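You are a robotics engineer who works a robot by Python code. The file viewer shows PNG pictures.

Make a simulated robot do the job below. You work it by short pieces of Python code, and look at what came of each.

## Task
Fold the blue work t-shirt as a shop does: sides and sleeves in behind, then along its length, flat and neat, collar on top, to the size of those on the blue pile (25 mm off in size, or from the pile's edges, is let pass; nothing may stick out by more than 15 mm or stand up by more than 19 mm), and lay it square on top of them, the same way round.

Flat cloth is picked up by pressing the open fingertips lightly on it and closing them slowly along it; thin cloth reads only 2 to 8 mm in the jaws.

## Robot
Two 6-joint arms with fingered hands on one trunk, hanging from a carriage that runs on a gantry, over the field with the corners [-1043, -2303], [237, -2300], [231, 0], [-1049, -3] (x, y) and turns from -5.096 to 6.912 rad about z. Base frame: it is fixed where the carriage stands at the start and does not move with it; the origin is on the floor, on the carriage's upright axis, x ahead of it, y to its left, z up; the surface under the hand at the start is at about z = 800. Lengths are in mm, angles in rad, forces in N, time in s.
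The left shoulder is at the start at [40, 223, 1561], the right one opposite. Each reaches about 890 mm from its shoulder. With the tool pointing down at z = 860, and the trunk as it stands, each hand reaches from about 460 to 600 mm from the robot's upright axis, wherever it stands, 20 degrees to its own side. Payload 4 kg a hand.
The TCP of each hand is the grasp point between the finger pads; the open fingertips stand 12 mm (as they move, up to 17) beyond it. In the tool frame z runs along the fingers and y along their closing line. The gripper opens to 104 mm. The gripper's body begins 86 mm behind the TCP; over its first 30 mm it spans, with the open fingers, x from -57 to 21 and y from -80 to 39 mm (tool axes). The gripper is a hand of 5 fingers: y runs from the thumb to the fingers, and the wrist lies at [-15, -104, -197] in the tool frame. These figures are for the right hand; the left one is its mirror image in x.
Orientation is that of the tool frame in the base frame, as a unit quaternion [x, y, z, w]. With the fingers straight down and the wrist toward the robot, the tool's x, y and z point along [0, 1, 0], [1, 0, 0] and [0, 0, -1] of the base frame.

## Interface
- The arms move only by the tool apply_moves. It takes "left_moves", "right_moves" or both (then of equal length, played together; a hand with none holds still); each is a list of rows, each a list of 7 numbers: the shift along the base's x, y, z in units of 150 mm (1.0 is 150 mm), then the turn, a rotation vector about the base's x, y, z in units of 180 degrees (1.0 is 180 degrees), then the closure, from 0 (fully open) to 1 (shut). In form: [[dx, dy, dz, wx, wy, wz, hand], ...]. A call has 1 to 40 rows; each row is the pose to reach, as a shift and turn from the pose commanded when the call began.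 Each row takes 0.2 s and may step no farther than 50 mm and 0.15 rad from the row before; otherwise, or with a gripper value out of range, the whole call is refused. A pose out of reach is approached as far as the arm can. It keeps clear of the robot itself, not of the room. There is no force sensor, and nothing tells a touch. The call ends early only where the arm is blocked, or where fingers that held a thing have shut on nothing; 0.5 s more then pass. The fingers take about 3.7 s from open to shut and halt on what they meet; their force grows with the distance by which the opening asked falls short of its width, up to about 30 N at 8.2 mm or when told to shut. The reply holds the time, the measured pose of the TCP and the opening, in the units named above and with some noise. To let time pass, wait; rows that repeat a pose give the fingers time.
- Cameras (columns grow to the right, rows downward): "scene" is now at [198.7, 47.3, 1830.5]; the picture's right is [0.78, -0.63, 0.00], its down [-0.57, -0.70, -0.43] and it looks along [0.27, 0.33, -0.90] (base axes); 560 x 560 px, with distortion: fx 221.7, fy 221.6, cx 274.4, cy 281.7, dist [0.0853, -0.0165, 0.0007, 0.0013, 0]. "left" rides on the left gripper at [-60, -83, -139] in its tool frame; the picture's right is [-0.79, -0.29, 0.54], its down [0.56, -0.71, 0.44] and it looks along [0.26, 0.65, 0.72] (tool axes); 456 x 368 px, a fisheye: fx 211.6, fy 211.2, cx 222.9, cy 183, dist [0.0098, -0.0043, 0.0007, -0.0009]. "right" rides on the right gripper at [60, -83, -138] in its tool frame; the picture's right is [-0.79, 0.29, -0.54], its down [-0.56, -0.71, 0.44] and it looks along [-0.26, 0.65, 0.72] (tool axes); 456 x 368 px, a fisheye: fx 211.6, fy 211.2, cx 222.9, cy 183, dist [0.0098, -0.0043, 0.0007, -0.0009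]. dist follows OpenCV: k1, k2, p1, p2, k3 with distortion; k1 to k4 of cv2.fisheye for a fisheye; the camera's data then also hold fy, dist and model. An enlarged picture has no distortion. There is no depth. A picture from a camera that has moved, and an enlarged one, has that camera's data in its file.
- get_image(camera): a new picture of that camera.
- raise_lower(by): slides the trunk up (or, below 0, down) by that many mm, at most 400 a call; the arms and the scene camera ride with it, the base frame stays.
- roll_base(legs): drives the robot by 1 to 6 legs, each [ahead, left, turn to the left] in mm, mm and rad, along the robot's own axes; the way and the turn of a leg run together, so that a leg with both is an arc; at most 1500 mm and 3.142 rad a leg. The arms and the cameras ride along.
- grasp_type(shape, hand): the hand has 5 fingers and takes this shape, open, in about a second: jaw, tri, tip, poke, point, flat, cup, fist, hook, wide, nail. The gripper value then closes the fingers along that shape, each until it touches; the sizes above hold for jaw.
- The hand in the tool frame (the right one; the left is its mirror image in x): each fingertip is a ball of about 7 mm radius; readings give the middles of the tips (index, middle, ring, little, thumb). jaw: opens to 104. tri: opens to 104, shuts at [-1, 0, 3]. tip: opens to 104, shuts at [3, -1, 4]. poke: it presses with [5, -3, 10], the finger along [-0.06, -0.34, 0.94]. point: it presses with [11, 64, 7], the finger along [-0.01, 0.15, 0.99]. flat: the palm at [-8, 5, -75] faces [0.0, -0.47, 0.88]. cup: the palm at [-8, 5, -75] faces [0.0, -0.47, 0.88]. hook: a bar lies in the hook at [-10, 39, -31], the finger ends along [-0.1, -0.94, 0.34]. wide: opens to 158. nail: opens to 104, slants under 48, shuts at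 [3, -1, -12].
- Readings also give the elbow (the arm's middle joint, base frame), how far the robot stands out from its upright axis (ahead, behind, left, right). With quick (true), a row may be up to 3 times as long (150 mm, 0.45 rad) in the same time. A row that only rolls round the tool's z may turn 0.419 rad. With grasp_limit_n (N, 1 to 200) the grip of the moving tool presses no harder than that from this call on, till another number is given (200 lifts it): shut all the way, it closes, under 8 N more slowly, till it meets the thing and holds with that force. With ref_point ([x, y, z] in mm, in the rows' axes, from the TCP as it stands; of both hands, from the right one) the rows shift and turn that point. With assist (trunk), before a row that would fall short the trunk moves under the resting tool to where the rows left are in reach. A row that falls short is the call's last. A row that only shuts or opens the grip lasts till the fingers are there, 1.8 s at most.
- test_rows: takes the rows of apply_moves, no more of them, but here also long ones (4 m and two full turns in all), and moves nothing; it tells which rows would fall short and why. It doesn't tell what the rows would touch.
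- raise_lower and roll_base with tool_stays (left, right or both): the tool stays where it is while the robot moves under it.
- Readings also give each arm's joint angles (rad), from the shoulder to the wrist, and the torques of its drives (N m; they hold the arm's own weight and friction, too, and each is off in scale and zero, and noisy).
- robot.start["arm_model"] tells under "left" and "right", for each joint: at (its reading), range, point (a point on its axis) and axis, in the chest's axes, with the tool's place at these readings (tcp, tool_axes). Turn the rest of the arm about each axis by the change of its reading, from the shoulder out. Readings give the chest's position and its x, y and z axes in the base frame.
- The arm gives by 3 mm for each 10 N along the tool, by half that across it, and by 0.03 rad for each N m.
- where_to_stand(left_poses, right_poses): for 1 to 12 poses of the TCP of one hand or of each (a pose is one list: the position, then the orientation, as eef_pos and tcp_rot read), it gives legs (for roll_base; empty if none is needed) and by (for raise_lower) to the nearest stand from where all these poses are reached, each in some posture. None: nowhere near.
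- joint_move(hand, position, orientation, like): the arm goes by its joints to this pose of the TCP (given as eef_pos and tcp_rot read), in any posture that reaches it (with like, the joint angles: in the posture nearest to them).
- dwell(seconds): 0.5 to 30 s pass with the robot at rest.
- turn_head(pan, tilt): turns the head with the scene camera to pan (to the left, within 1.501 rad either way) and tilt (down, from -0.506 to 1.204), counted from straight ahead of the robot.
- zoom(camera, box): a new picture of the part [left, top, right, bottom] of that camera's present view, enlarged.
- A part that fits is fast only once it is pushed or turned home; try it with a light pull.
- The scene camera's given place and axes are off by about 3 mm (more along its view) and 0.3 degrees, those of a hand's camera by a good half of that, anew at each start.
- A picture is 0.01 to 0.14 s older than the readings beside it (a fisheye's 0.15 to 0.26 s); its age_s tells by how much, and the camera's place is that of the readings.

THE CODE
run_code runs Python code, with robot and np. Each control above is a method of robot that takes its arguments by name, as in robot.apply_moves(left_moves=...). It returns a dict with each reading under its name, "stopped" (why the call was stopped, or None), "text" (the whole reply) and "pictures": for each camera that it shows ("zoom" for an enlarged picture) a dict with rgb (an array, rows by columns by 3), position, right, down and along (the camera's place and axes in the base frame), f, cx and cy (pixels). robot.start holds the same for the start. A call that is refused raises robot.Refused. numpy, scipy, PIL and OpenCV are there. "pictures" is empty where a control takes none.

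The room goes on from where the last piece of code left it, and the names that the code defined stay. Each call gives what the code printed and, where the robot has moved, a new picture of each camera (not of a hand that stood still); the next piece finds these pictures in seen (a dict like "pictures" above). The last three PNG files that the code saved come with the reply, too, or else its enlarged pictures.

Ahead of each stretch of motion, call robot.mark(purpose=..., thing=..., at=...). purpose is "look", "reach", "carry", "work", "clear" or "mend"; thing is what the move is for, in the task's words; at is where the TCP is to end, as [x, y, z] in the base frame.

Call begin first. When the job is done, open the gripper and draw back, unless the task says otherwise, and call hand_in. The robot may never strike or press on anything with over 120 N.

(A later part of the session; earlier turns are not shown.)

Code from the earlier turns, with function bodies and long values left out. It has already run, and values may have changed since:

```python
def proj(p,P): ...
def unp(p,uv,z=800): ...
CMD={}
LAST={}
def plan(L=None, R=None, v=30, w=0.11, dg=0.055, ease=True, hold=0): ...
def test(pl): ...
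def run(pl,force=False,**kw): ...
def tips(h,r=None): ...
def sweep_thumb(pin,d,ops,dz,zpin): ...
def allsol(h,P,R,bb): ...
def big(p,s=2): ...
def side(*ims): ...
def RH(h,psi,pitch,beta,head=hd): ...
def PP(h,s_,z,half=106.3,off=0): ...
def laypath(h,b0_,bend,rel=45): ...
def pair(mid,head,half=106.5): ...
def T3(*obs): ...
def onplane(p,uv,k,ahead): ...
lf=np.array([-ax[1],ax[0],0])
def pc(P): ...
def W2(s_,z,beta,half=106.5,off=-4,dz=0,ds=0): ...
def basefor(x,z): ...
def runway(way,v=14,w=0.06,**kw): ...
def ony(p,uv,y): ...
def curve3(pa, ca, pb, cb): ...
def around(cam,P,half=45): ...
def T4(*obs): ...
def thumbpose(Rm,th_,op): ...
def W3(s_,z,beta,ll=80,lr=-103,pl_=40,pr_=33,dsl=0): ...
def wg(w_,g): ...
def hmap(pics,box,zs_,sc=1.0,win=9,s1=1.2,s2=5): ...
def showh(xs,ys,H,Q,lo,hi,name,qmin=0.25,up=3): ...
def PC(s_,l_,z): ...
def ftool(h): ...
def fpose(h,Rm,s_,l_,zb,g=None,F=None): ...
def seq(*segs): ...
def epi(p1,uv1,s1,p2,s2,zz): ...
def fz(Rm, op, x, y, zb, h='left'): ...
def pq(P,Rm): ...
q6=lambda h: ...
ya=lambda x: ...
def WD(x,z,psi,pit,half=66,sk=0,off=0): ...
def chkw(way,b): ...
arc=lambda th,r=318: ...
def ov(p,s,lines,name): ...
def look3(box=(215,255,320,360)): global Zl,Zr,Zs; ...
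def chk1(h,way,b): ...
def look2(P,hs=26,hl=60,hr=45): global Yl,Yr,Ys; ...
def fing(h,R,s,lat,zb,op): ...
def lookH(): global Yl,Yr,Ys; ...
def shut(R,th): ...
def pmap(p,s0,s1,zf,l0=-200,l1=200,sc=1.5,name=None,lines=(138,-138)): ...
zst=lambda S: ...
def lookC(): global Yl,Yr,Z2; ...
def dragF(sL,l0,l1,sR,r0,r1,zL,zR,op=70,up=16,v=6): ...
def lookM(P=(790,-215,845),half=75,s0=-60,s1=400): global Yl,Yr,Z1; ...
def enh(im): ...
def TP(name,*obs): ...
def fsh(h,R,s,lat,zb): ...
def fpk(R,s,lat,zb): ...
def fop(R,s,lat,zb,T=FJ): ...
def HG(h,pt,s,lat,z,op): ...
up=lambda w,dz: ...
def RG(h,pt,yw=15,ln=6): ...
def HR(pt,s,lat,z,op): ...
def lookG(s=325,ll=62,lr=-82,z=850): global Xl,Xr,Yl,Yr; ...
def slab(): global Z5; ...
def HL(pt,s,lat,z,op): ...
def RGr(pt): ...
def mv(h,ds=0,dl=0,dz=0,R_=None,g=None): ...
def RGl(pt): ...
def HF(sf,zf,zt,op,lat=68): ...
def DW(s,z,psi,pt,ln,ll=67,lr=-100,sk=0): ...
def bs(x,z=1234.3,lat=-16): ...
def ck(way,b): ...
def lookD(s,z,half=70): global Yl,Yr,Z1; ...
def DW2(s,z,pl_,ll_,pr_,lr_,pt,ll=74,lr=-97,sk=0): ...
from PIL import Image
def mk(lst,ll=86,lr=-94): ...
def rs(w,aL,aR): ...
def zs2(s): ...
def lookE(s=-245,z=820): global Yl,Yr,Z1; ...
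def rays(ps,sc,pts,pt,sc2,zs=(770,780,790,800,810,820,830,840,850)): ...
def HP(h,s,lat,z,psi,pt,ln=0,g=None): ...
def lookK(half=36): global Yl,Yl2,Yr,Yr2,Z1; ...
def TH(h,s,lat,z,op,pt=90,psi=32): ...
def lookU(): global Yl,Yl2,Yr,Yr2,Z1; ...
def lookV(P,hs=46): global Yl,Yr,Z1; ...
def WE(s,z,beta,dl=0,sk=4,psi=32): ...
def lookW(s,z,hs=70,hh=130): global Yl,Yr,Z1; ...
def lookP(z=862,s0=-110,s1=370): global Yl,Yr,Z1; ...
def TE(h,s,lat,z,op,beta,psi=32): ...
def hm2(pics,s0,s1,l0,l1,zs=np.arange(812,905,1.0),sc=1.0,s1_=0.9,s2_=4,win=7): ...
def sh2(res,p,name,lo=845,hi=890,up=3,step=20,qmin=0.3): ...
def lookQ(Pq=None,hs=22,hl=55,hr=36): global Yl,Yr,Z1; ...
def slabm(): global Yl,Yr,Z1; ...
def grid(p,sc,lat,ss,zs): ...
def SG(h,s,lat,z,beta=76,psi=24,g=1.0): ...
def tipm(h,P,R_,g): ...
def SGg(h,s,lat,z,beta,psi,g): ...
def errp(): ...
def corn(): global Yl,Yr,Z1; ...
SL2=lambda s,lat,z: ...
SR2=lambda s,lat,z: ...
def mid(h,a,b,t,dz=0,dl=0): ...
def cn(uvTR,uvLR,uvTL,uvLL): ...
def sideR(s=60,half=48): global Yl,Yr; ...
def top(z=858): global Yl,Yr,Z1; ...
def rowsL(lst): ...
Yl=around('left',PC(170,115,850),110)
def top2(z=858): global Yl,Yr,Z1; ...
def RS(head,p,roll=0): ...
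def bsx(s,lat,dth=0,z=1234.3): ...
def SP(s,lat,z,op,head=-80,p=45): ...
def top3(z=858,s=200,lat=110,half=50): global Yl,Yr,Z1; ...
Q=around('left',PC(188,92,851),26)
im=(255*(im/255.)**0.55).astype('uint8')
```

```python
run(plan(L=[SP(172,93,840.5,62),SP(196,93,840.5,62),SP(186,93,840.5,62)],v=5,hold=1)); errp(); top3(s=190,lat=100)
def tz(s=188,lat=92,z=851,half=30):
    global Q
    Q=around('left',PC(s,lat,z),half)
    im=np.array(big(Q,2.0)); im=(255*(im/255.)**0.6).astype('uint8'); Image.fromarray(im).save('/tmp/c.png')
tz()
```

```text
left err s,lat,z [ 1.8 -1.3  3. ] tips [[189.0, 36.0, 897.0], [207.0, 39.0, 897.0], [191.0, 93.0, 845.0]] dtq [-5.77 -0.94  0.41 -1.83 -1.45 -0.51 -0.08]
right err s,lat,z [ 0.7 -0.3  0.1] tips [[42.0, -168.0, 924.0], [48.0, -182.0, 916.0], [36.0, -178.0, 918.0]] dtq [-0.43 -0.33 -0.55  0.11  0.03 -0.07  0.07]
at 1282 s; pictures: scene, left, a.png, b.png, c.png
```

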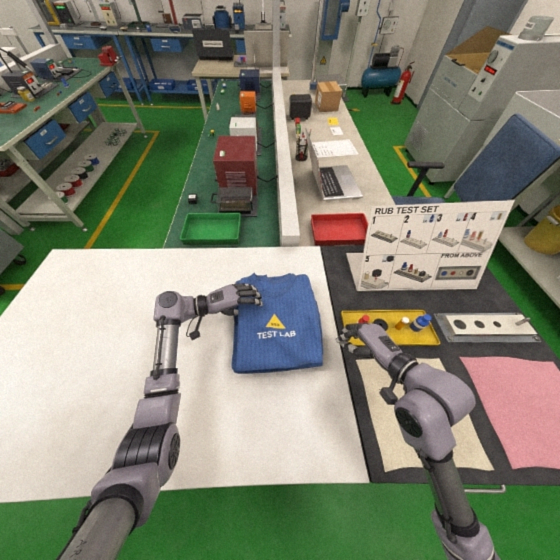

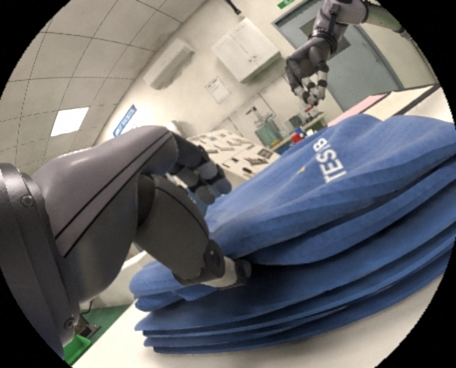

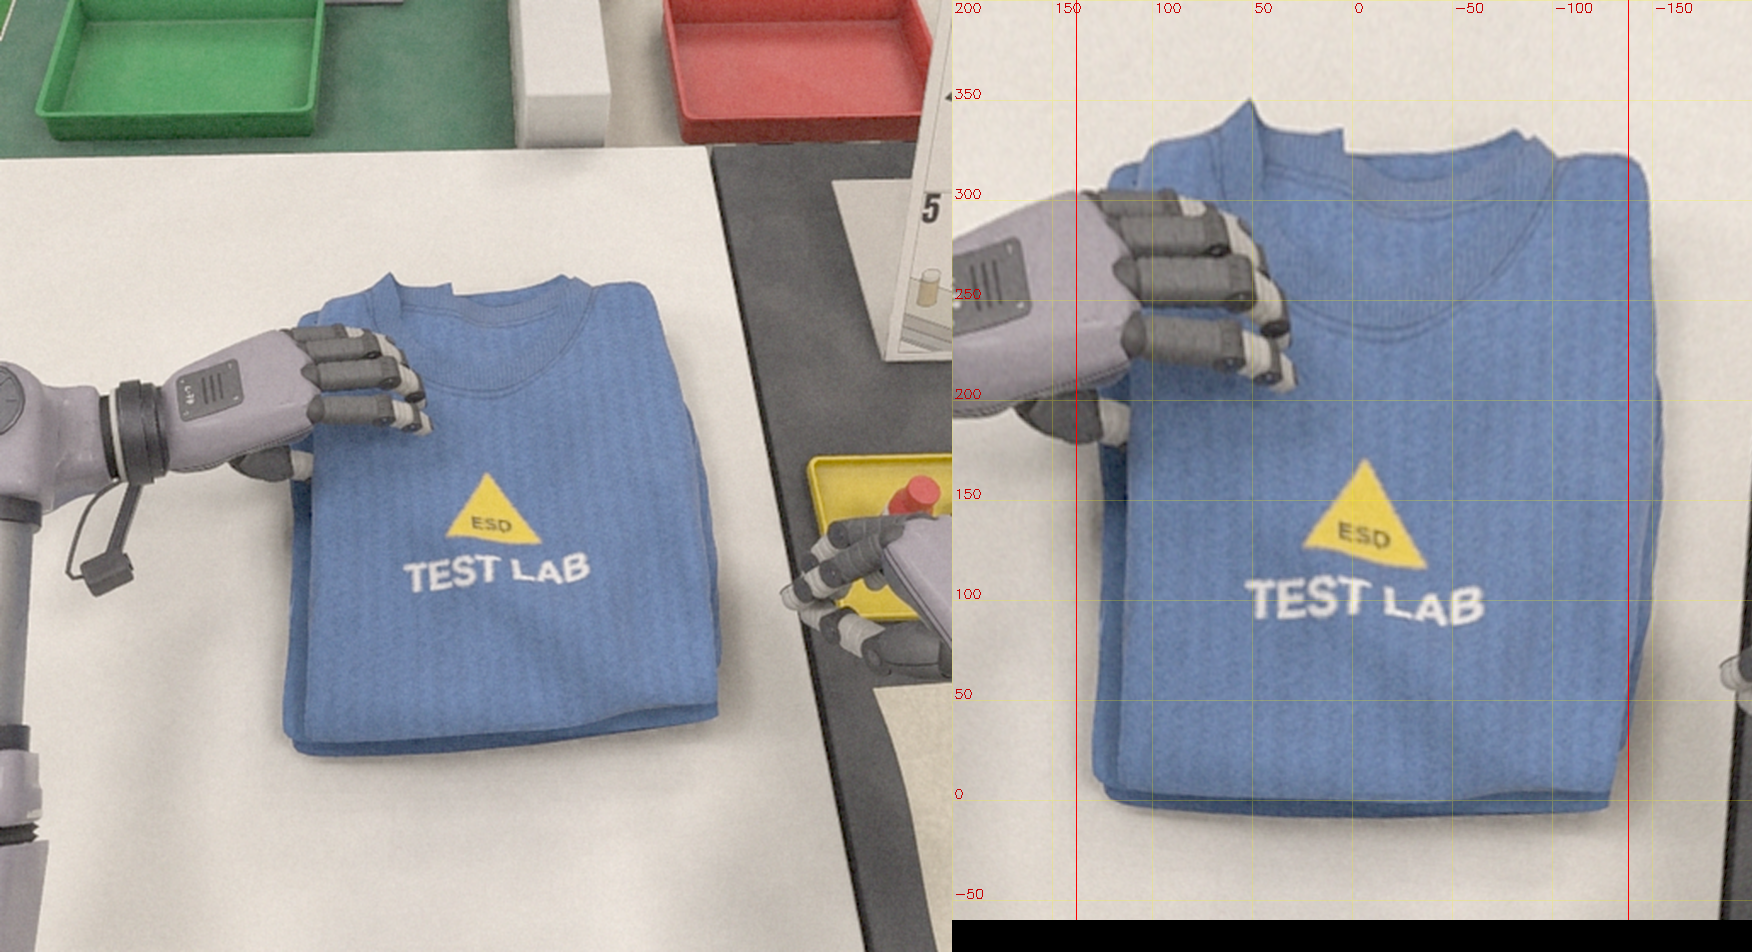

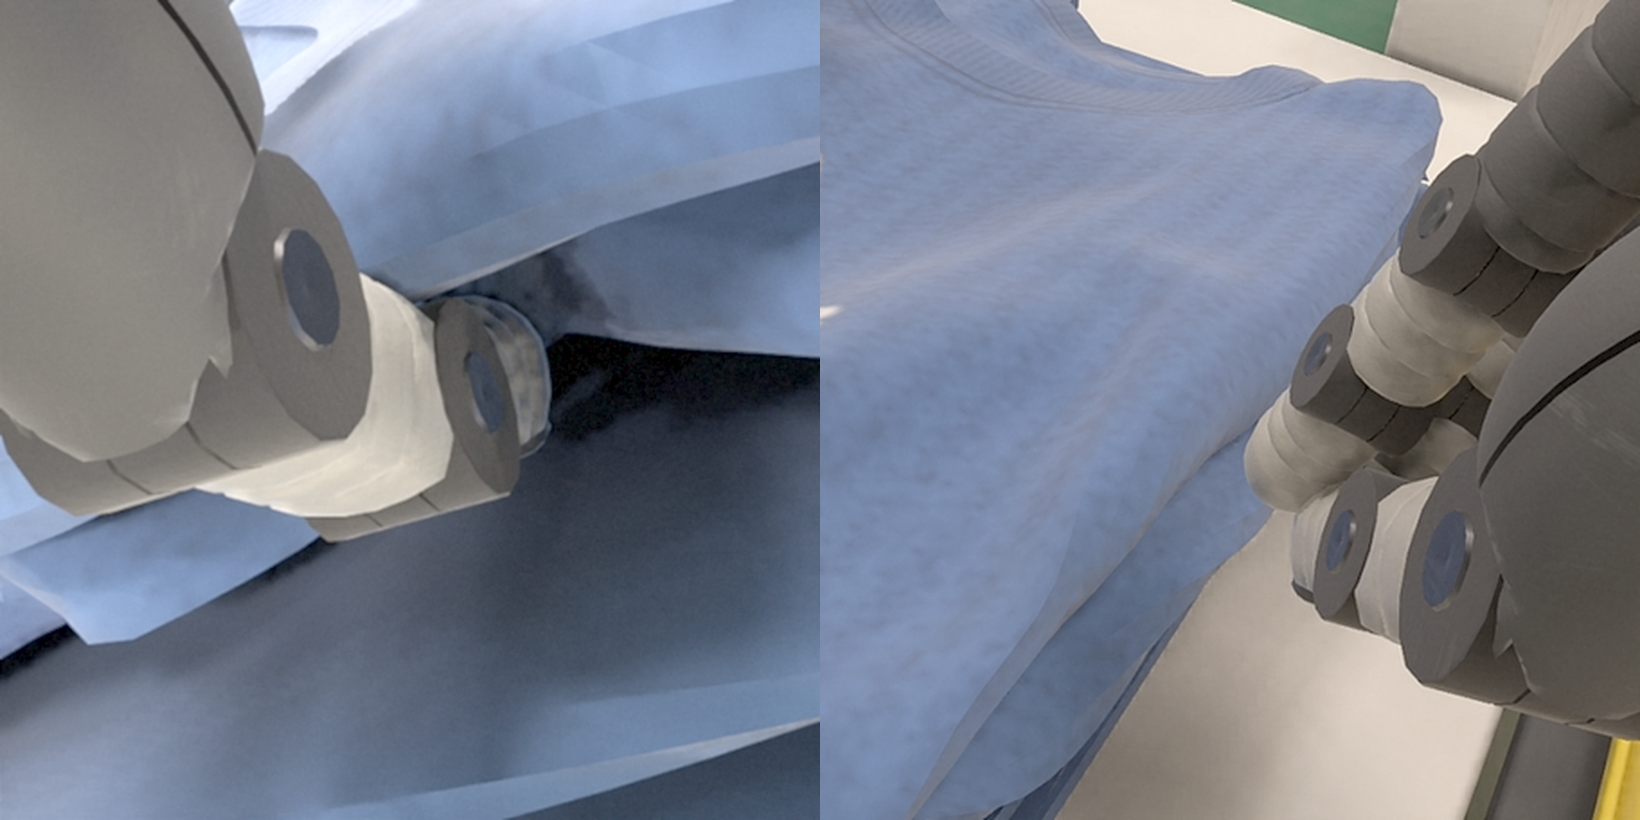

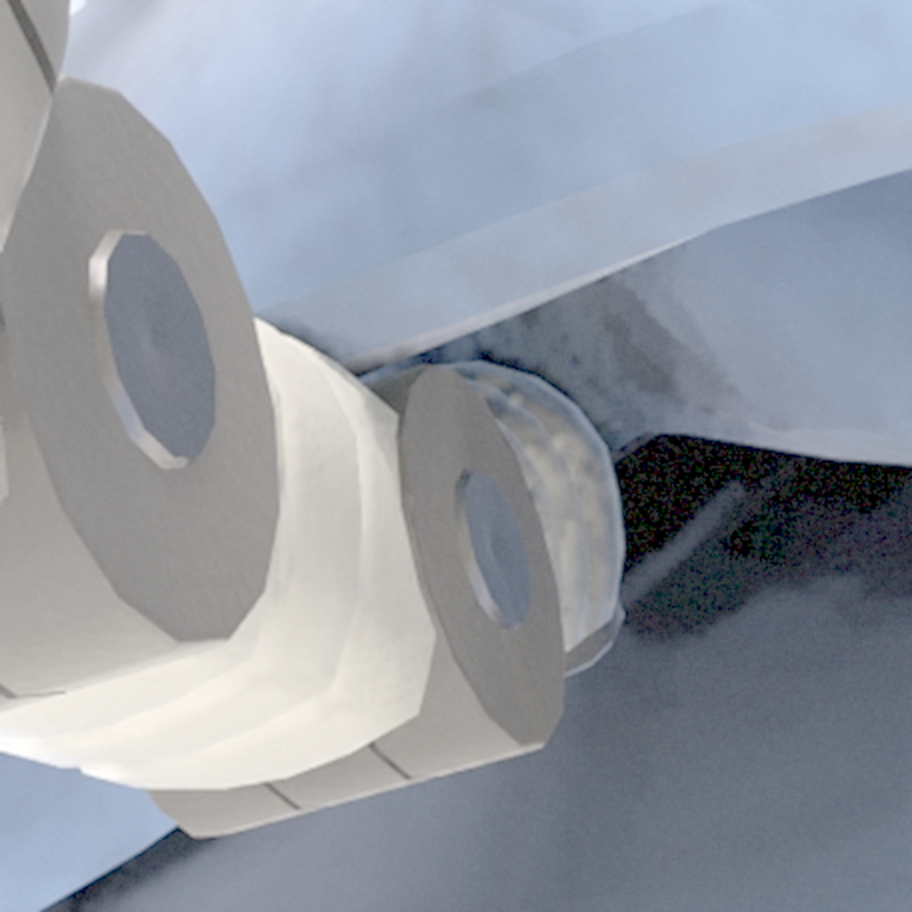

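```python
for u in((615,462),(660,435),(780,440),(910,462)):
    print(u,[pc(unp(Q,np.array(u)/2.0,z)).tolist() for z in(846,850,854)])
for u in((350,365),(500,320),(700,235),(910,170)):
    print('top half',u,[pc(unp(Q,np.array(u)/2.0,z)).tolist() for z in(862,866,870)])
print(np.array(proj(Q,tips('left')[4])).ravel()*2, pc(tips('left')[4]))
```

```text
(615, 462) [[180.1, 92.9, 846.0], [175.6, 100.1, 850.0], [171.1, 107.2, 854.0]]
(660, 435) [[177.3, 92.2, 846.0], [173.0, 99.4, 850.0], [168.6, 106.6, 854.0]]
(780, 440) [[168.9, 97.1, 846.0], [165.1, 104.0, 850.0], [161.3, 110.8, 854.0]]
(910, 462) [[160.8, 103.0, 846.0], [157.4, 109.5, 850.0], [154.1, 116.1, 854.0]]
top half (350, 365) [[182.4, 103.6, 862.0], [176.2, 112.1, 866.0], [170.1, 120.7, 870.0]]
top half (500, 320) [[172.3, 106.0, 862.0], [166.9, 114.3, 866.0], [161.6, 122.7, 870.0]]
top half (700, 235) [[160.7, 106.7, 862.0], [156.3, 115.0, 866.0], [151.8, 123.3, 870.0]]
top half (910, 170) [[149.3, 109.4, 862.0], [145.8, 117.5, 866.0], [142.3, 125.6, 870.0]]
[461.55367541 549.81321517] [191.3  93.  844.9]
at 1282 s; pictures: none, as the robot has not moved
```

```python
run(plan(L=[SP(188,91,846,54),SP(188,90,849,22)],v=4,dg=0.03,hold=2)); errp(); print(LAST['left_opening']); top3(s=190,lat=100); tz(z=858)
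```

```text
left err s,lat,z [-0.3  0.  -0.1] tips [[185.0, 66.0, 872.0], [202.0, 67.0, 872.0], [189.0, 85.0, 856.0]] dtq [-0.91 -1.87  0.08  0.73 -0.06 -0.06  0.03]
right err s,lat,z [-0.1  0.  -0.2] tips [[41.0, -168.0, 924.0], [47.0, -182.0, 916.0], [35.0, -178.0, 918.0]] dtq [-1.22 -0.06 -0.01  0.19 -0.03  0.05  0.07]
15.6
at 1287 s; pictures: scene, left, a.png, b.png, c.png
```

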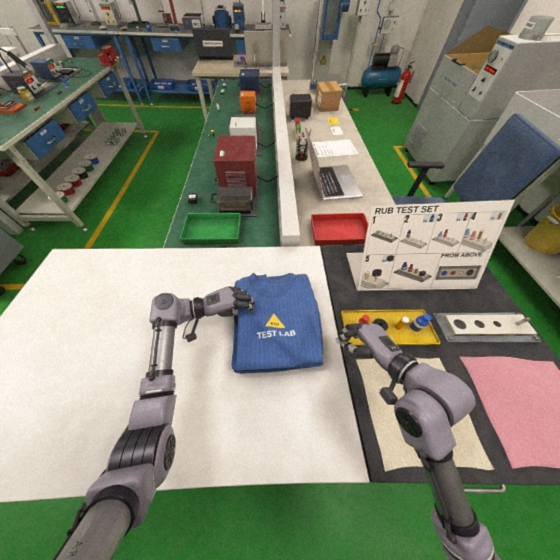

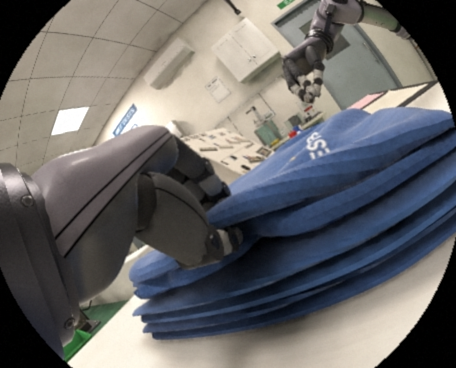

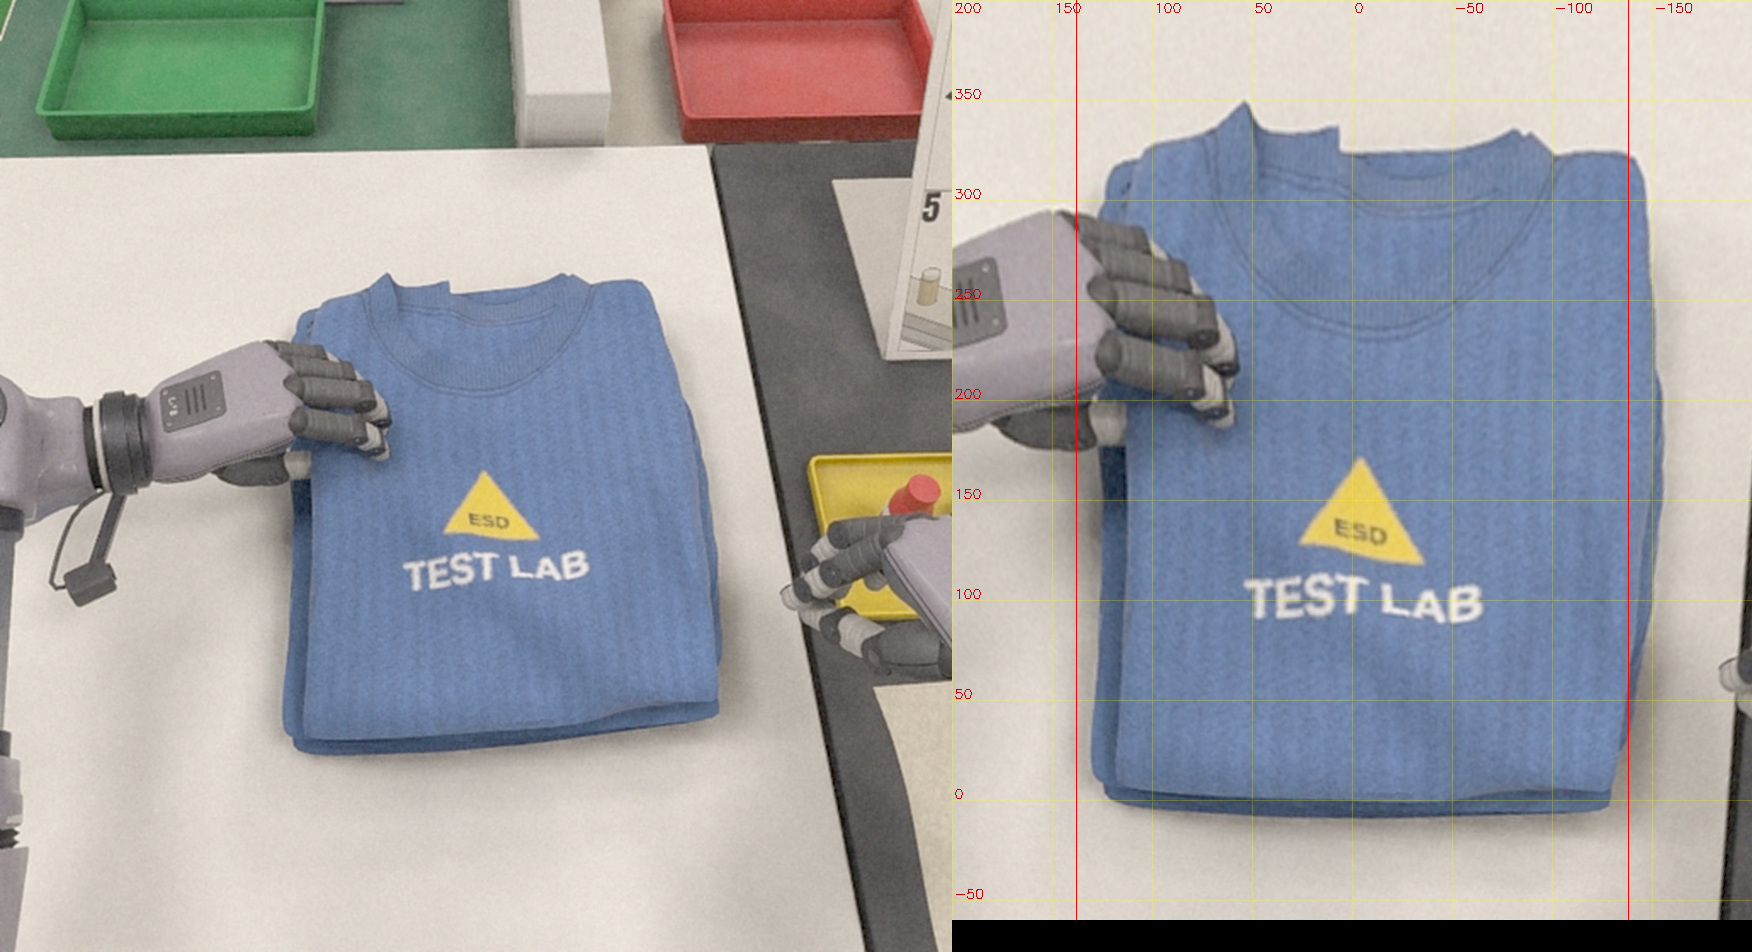

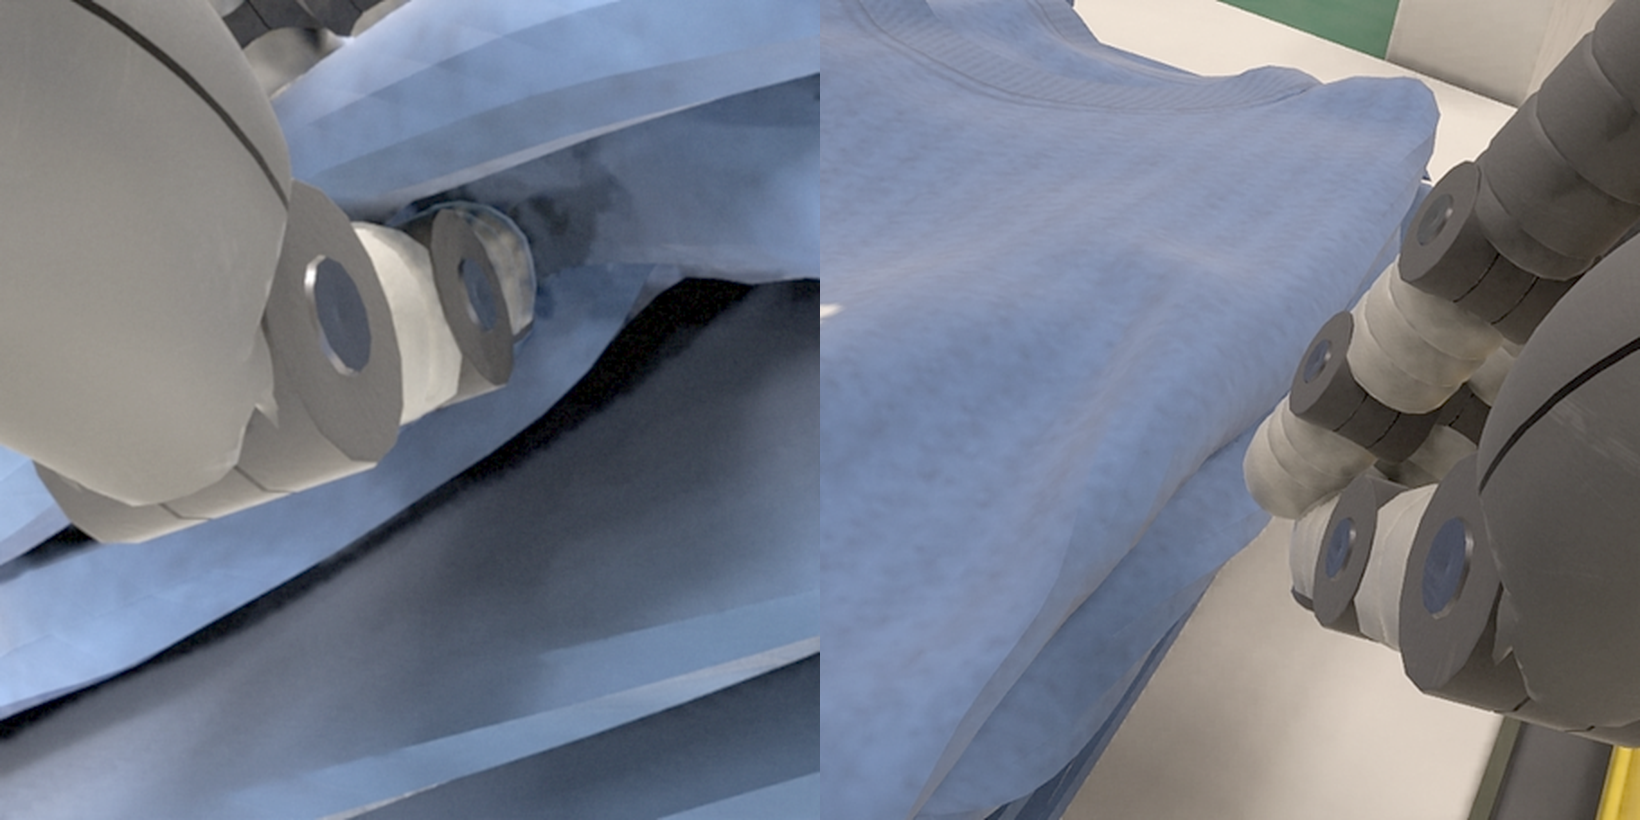

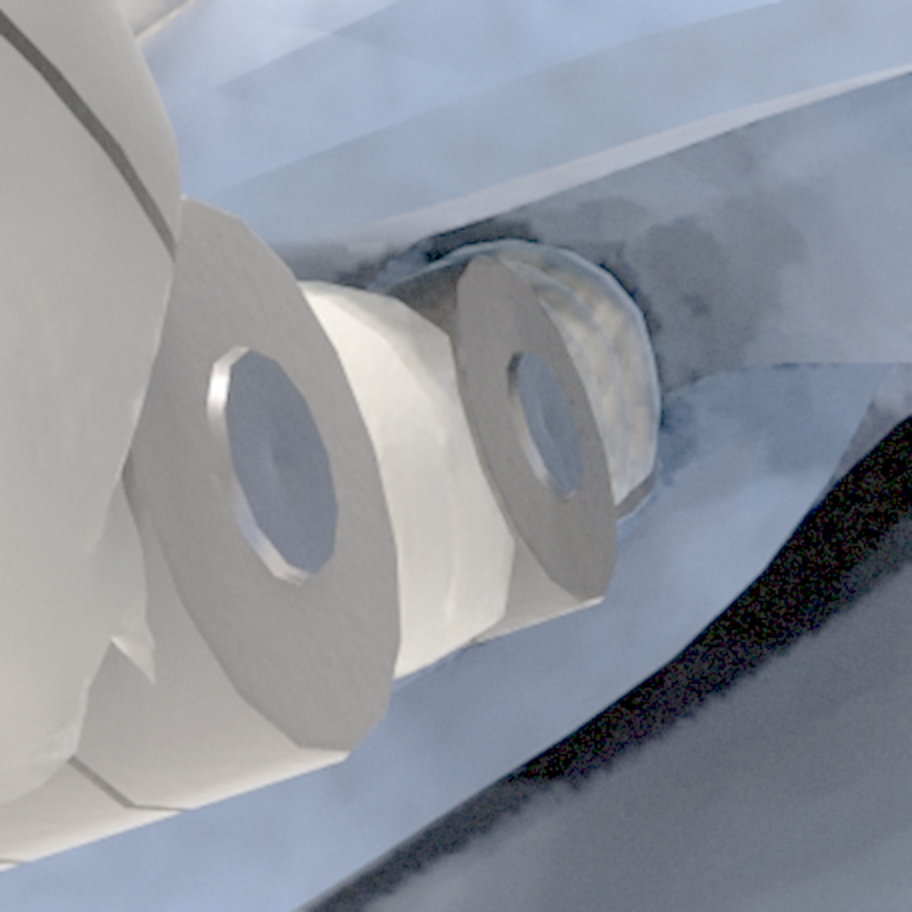

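```python
print([pc(unp(Yl,np.array(u)/1.8,843)).tolist() for u in((0,715),(200,620),(400,510),(540,415),(690,280),(810,278))])
c=CMD['left']
run({'left':[(c['P']+3*lf-np.array([0,0,2.]),c['R'],1.0)]*5},grasp_limit_n=4); errp(); print(LAST['left_opening'])
c=CMD['left']
run(plan(L=[(c['P']+14*lf,None,None)],v=3,hold=1)); errp(); print(LAST['left_opening']); top3(s=190,lat=105); tz(lat=100,z=858,half=40)
```

```text
[[260.4, 106.2, 843.0], [227.5, 105.0, 843.0], [200.2, 101.0, 843.0], [183.6, 94.8, 843.0], [167.3, 80.9, 843.0], [151.7, 92.6, 843.0]]
left err s,lat,z [ 0.2  0.1 -0.3] tips [[186.0, 69.0, 869.0], [202.0, 72.0, 870.0], [189.0, 88.0, 855.0]] dtq [-1.52 -2.33  0.15  0.4  -0.31 -0.06  0.02]
right err s,lat,z [-0.  -0.1 -0.1] tips [[41.0, -168.0, 924.0], [47.0, -182.0, 916.0], [35.0, -178.0, 918.0]] dtq [-1.01 -0.26  0.36 -0.41 -0.07  0.   -0.01]
12.2
left err s,lat,z [0.1 0.1 0.3] tips [[186.0, 83.0, 869.0], [201.0, 86.0, 870.0], [189.0, 102.0, 856.0]] dtq [-1.8  -1.38  0.25  0.3  -0.24 -0.01  0.03]
right err s,lat,z [ 0.   0.  -0.1] tips [[41.0, -168.0, 924.0], [47.0, -182.0, 916.0], [35.0, -178.0, 918.0]] dtq [-0.61 -0.09  0.17 -0.24  0.03 -0.1   0.03]
12.0
at 1290 s; pictures: scene, left, a.png, b.png, c.png
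```

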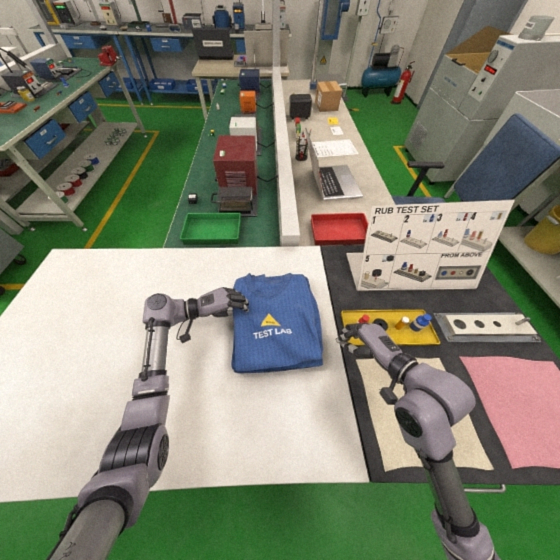

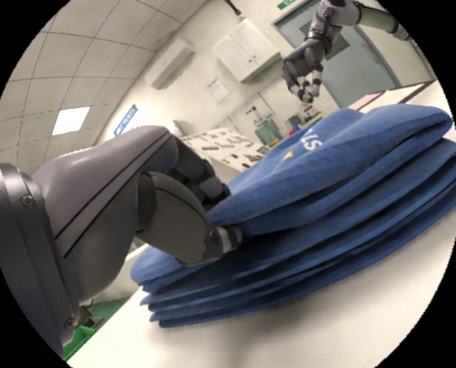

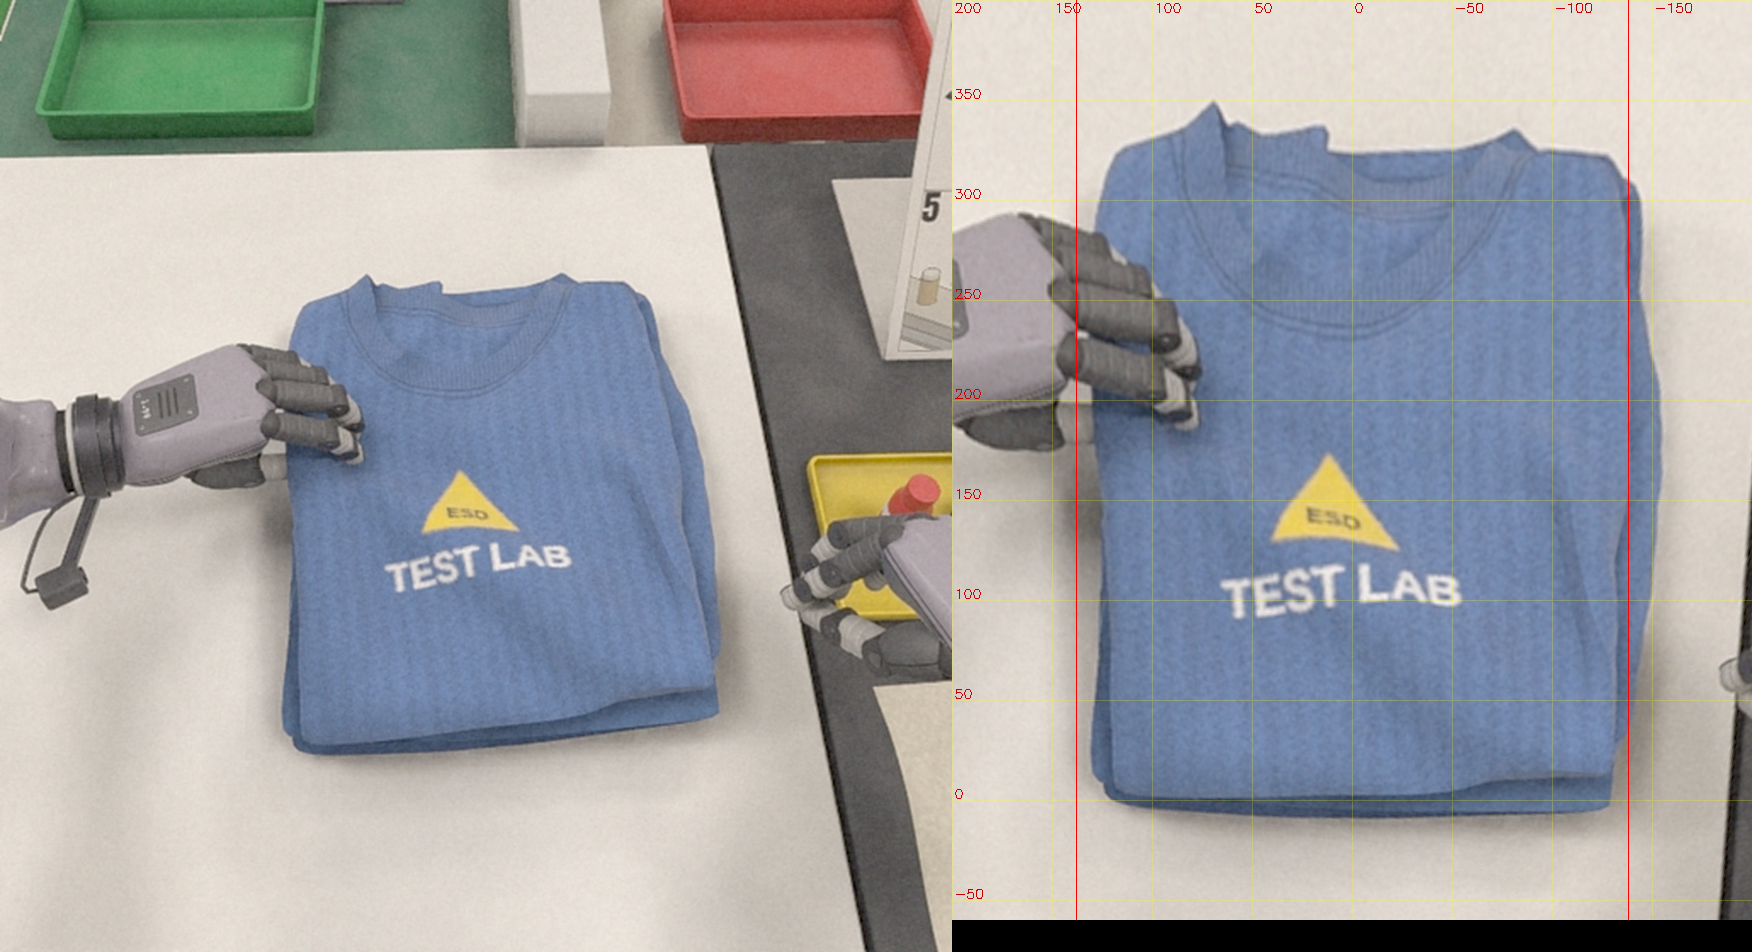

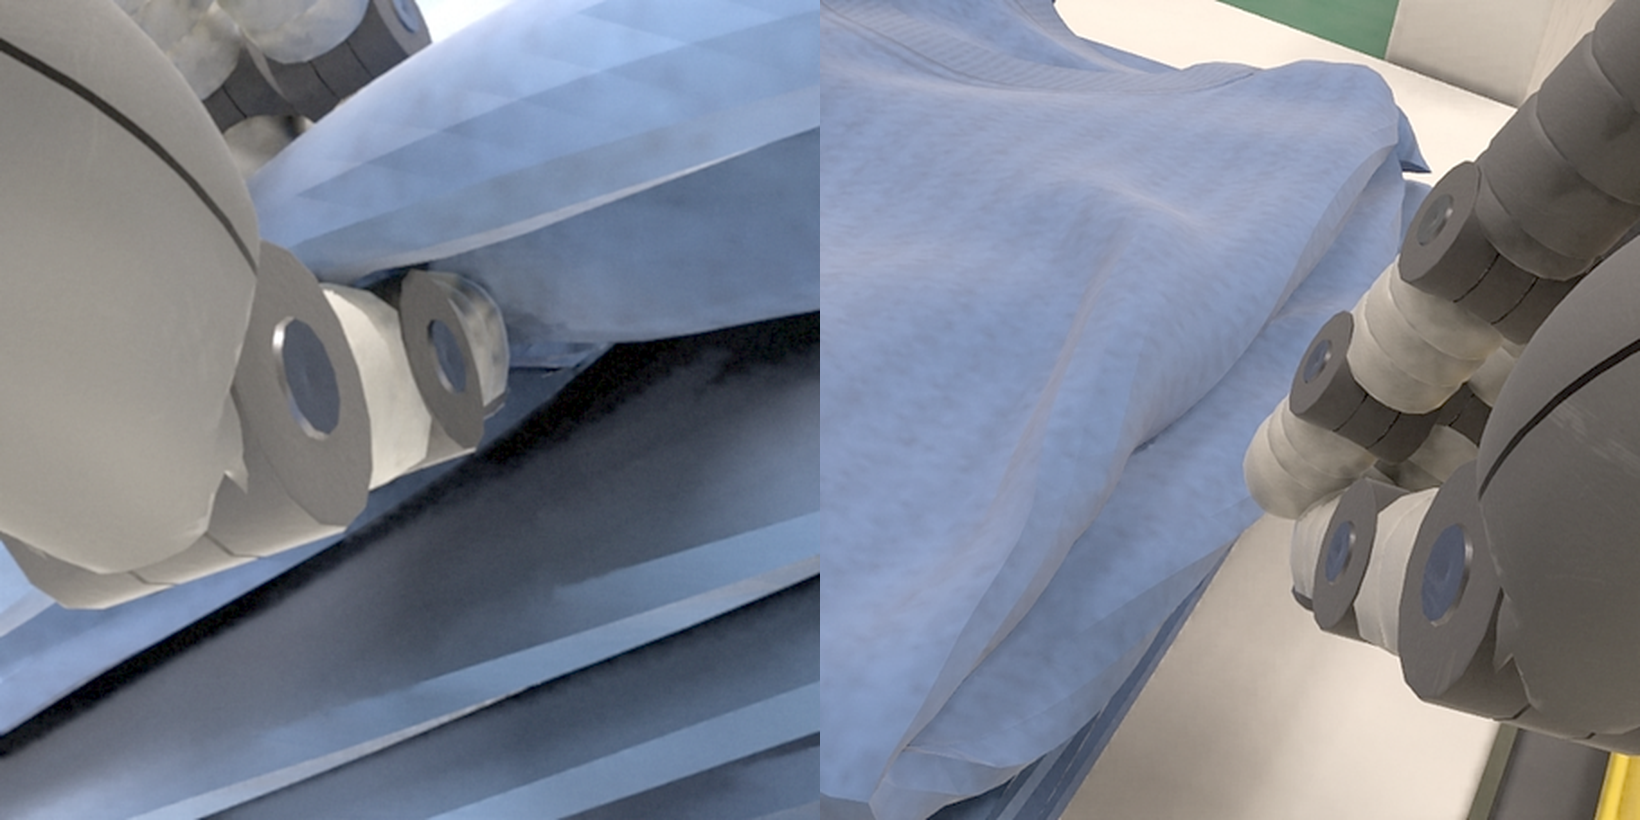

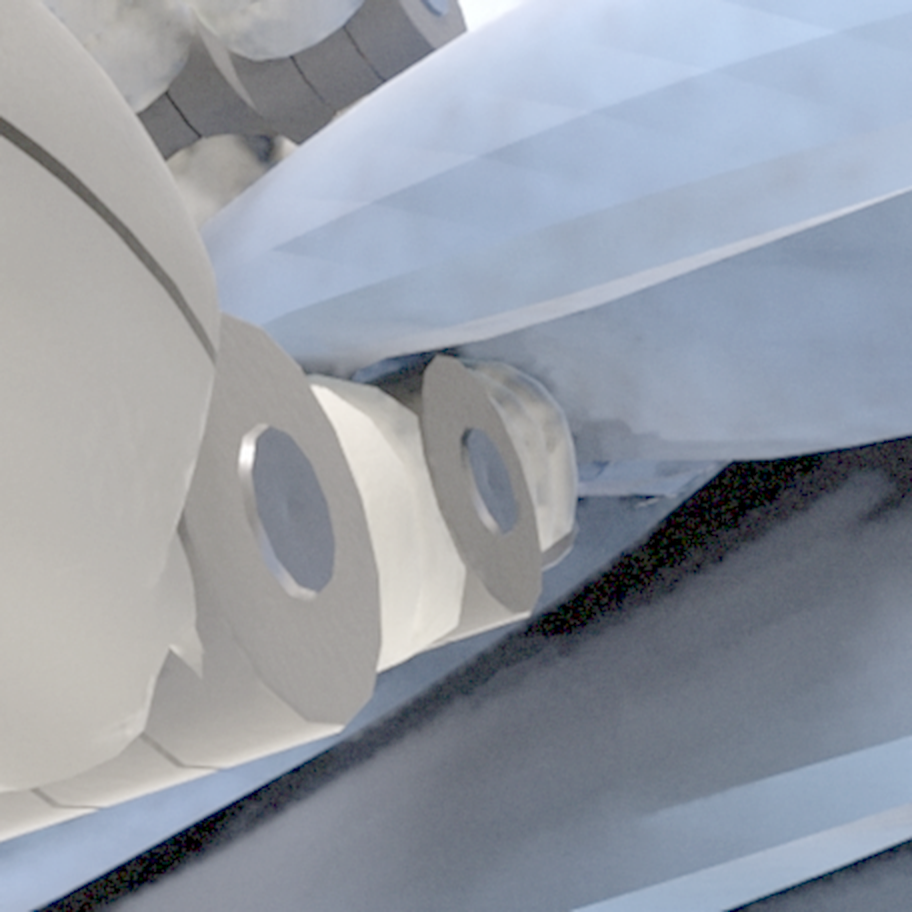

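```python
SRr=lambda s,lat,z: SG('right',s,lat,z,68,26)
way=[SRr(45,-163,885),SRr(48,-156,850),SRr(62,-148,847),SRr(150,-147,847)]
pl=plan(R=way,v=9); print(test(pl))
P,R_,g=way[-1]
for nm,t_ in (('wrist',[-15,-104,-197]),('cam',[60,-83,-138]),('b1',[-57,39,-86]),('b3',[-57,-80,-86]),('knuckle',[-61,45,-60])): print(nm,np.round(pc(P+R_@np.array(t_,float)),0))
print(np.round([pc(t) for t in tips('right')]))
robot.mark(purpose='mend',thing='blue work t-shirt (tuck in the under half\'s right fold)',at=[float(x) for x in way[-1][0]])
run(pl); errp(); top3(s=190,lat=105)
```

```text
['every row is in reach']
wrist [  -1. -259.  981.]
cam [  21. -164.  966.]
b1 [ 170. -241.  909.]
b3 [  56. -247.  875.]
knuckle [ 182. -233.  886.]
[[  41. -168.  924.]
 [  47. -182.  916.]
 [  48. -198.  914.]
 [  49. -219.  916.]
 [  35. -178.  918.]]
left err s,lat,z [-0.1 -0.1  0.2] tips [[185.0, 83.0, 869.0], [201.0, 86.0, 870.0], [189.0, 102.0, 855.0]] dtq [-1.21 -1.29  0.17  0.08 -0.25 -0.02 -0.05]
right err s,lat,z [-1.1 -0.3  0.1] tips [[134.0, -151.0, 847.0], [156.0, -161.0, 840.0], [147.0, -160.0, 847.0]] dtq [ 3.76 -2.63  0.66  0.82  0.19 -0.16  0.09]
at 1296 s; pictures: scene, right, a.png, b.png
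```

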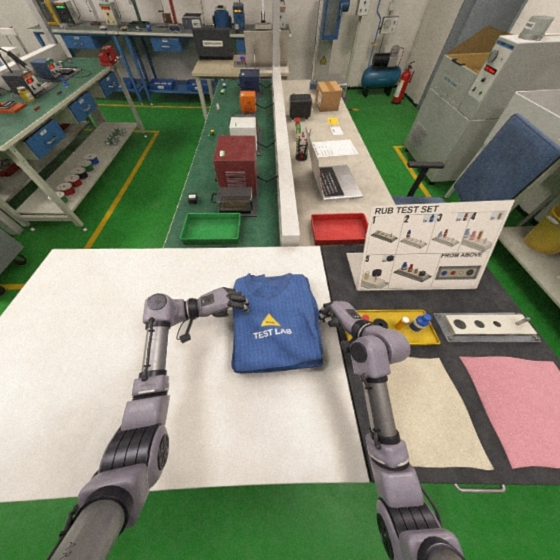

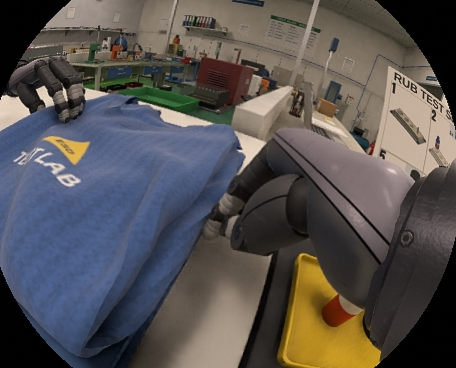

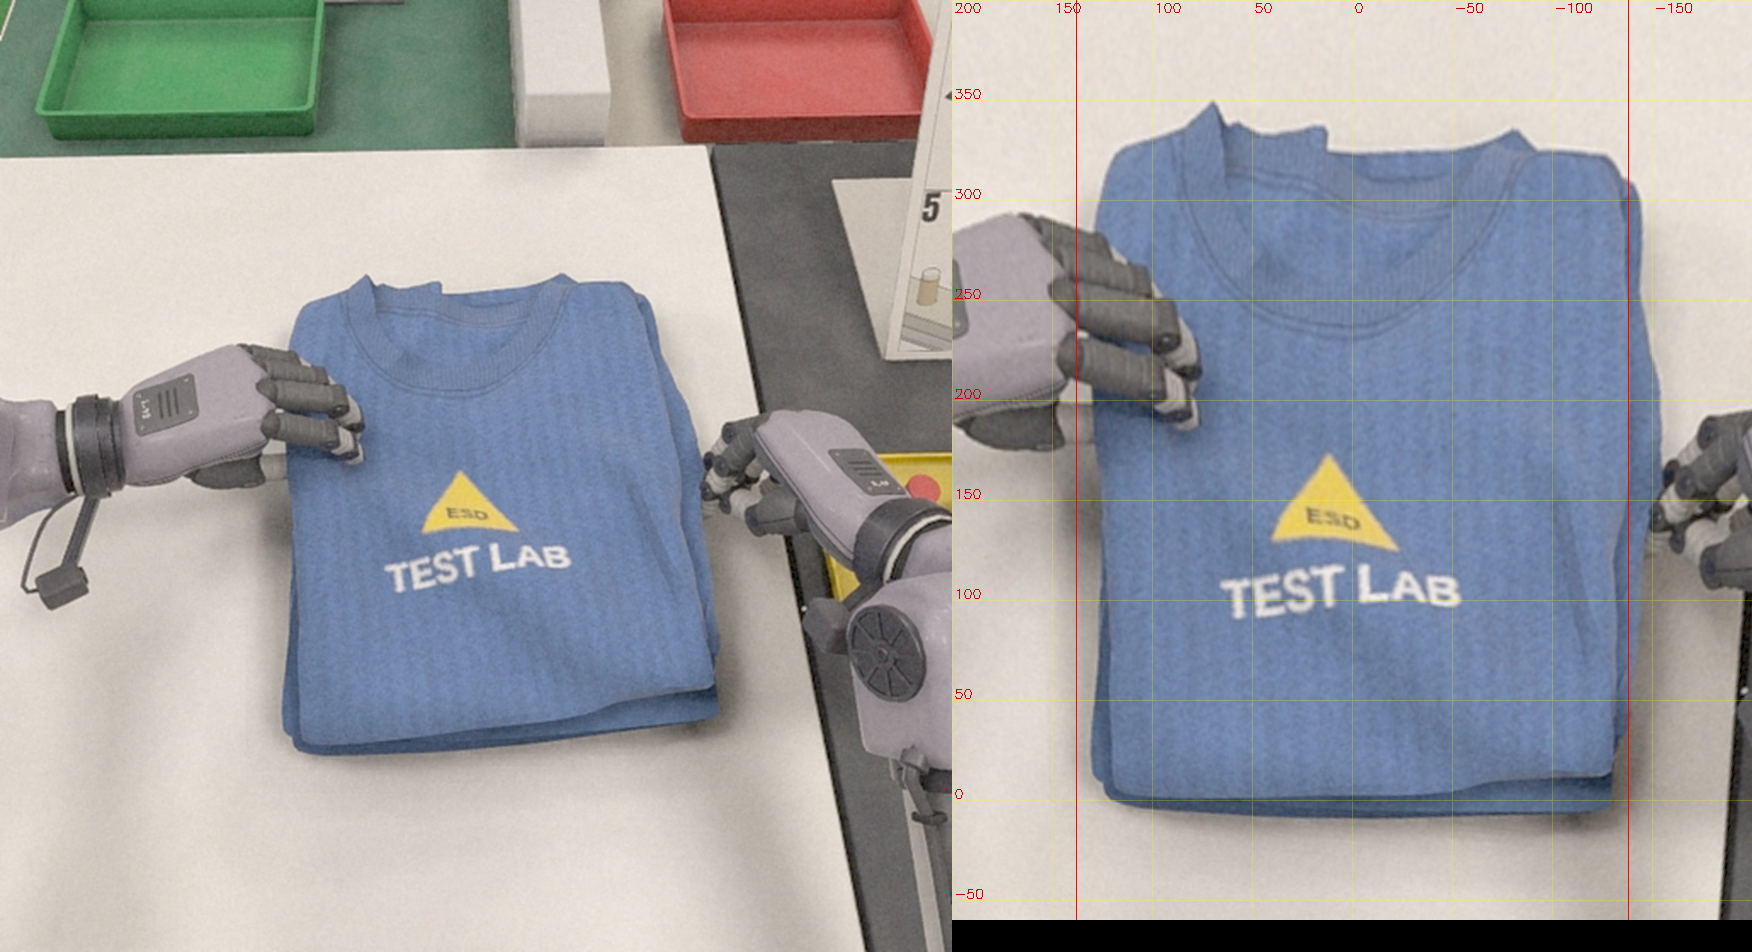

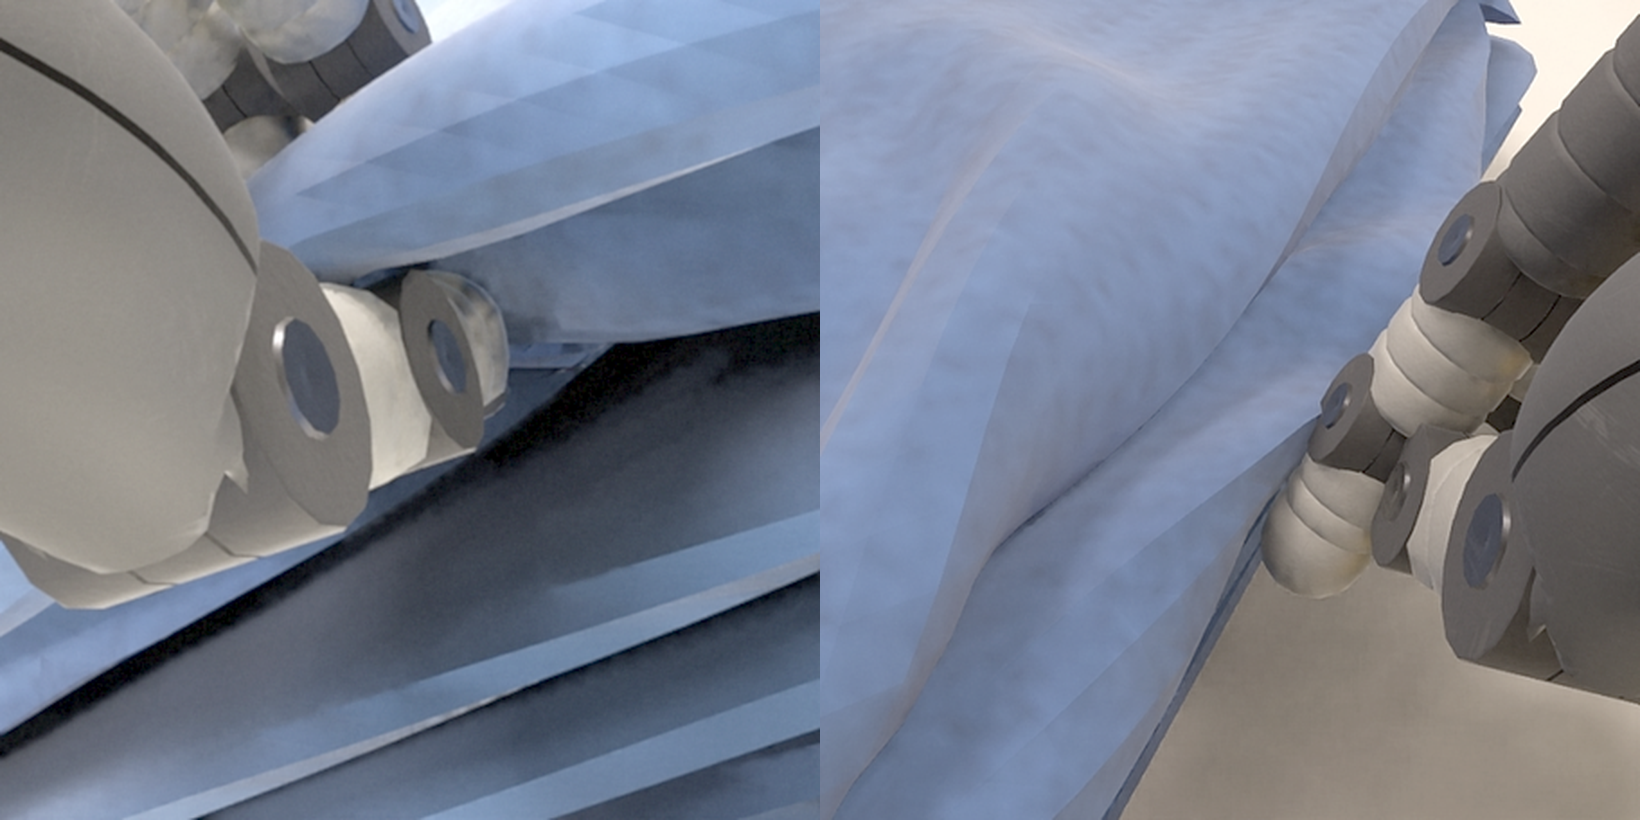

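```python
robot.mark(purpose='mend',thing='blue work t-shirt (tuck in the under half\'s right fold)',at=[float(x) for x in SRr(172,-134,853)[0]])
run(plan(R=[SRr(162,-153,851),SRr(172,-148,853),SRr(172,-134,853)],v=4,hold=1)); errp(); top3(s=190,lat=105)
```

```text
left err s,lat,z [ 0.1 -0.   0.2] tips [[186.0, 83.0, 869.0], [201.0, 86.0, 870.0], [189.0, 102.0, 855.0]] dtq [-1.26 -1.4   0.33  0.3  -0.18  0.01 -0.01]
right err s,lat,z [-1.6  0.1 -0.4] tips [[156.0, -138.0, 852.0], [177.0, -148.0, 845.0], [170.0, -146.0, 852.0]] dtq [ 3.95 -4.62 -0.13  0.97  0.3  -0.28 -0.06]
at 1298 s; pictures: scene, right, a.png, b.png
```

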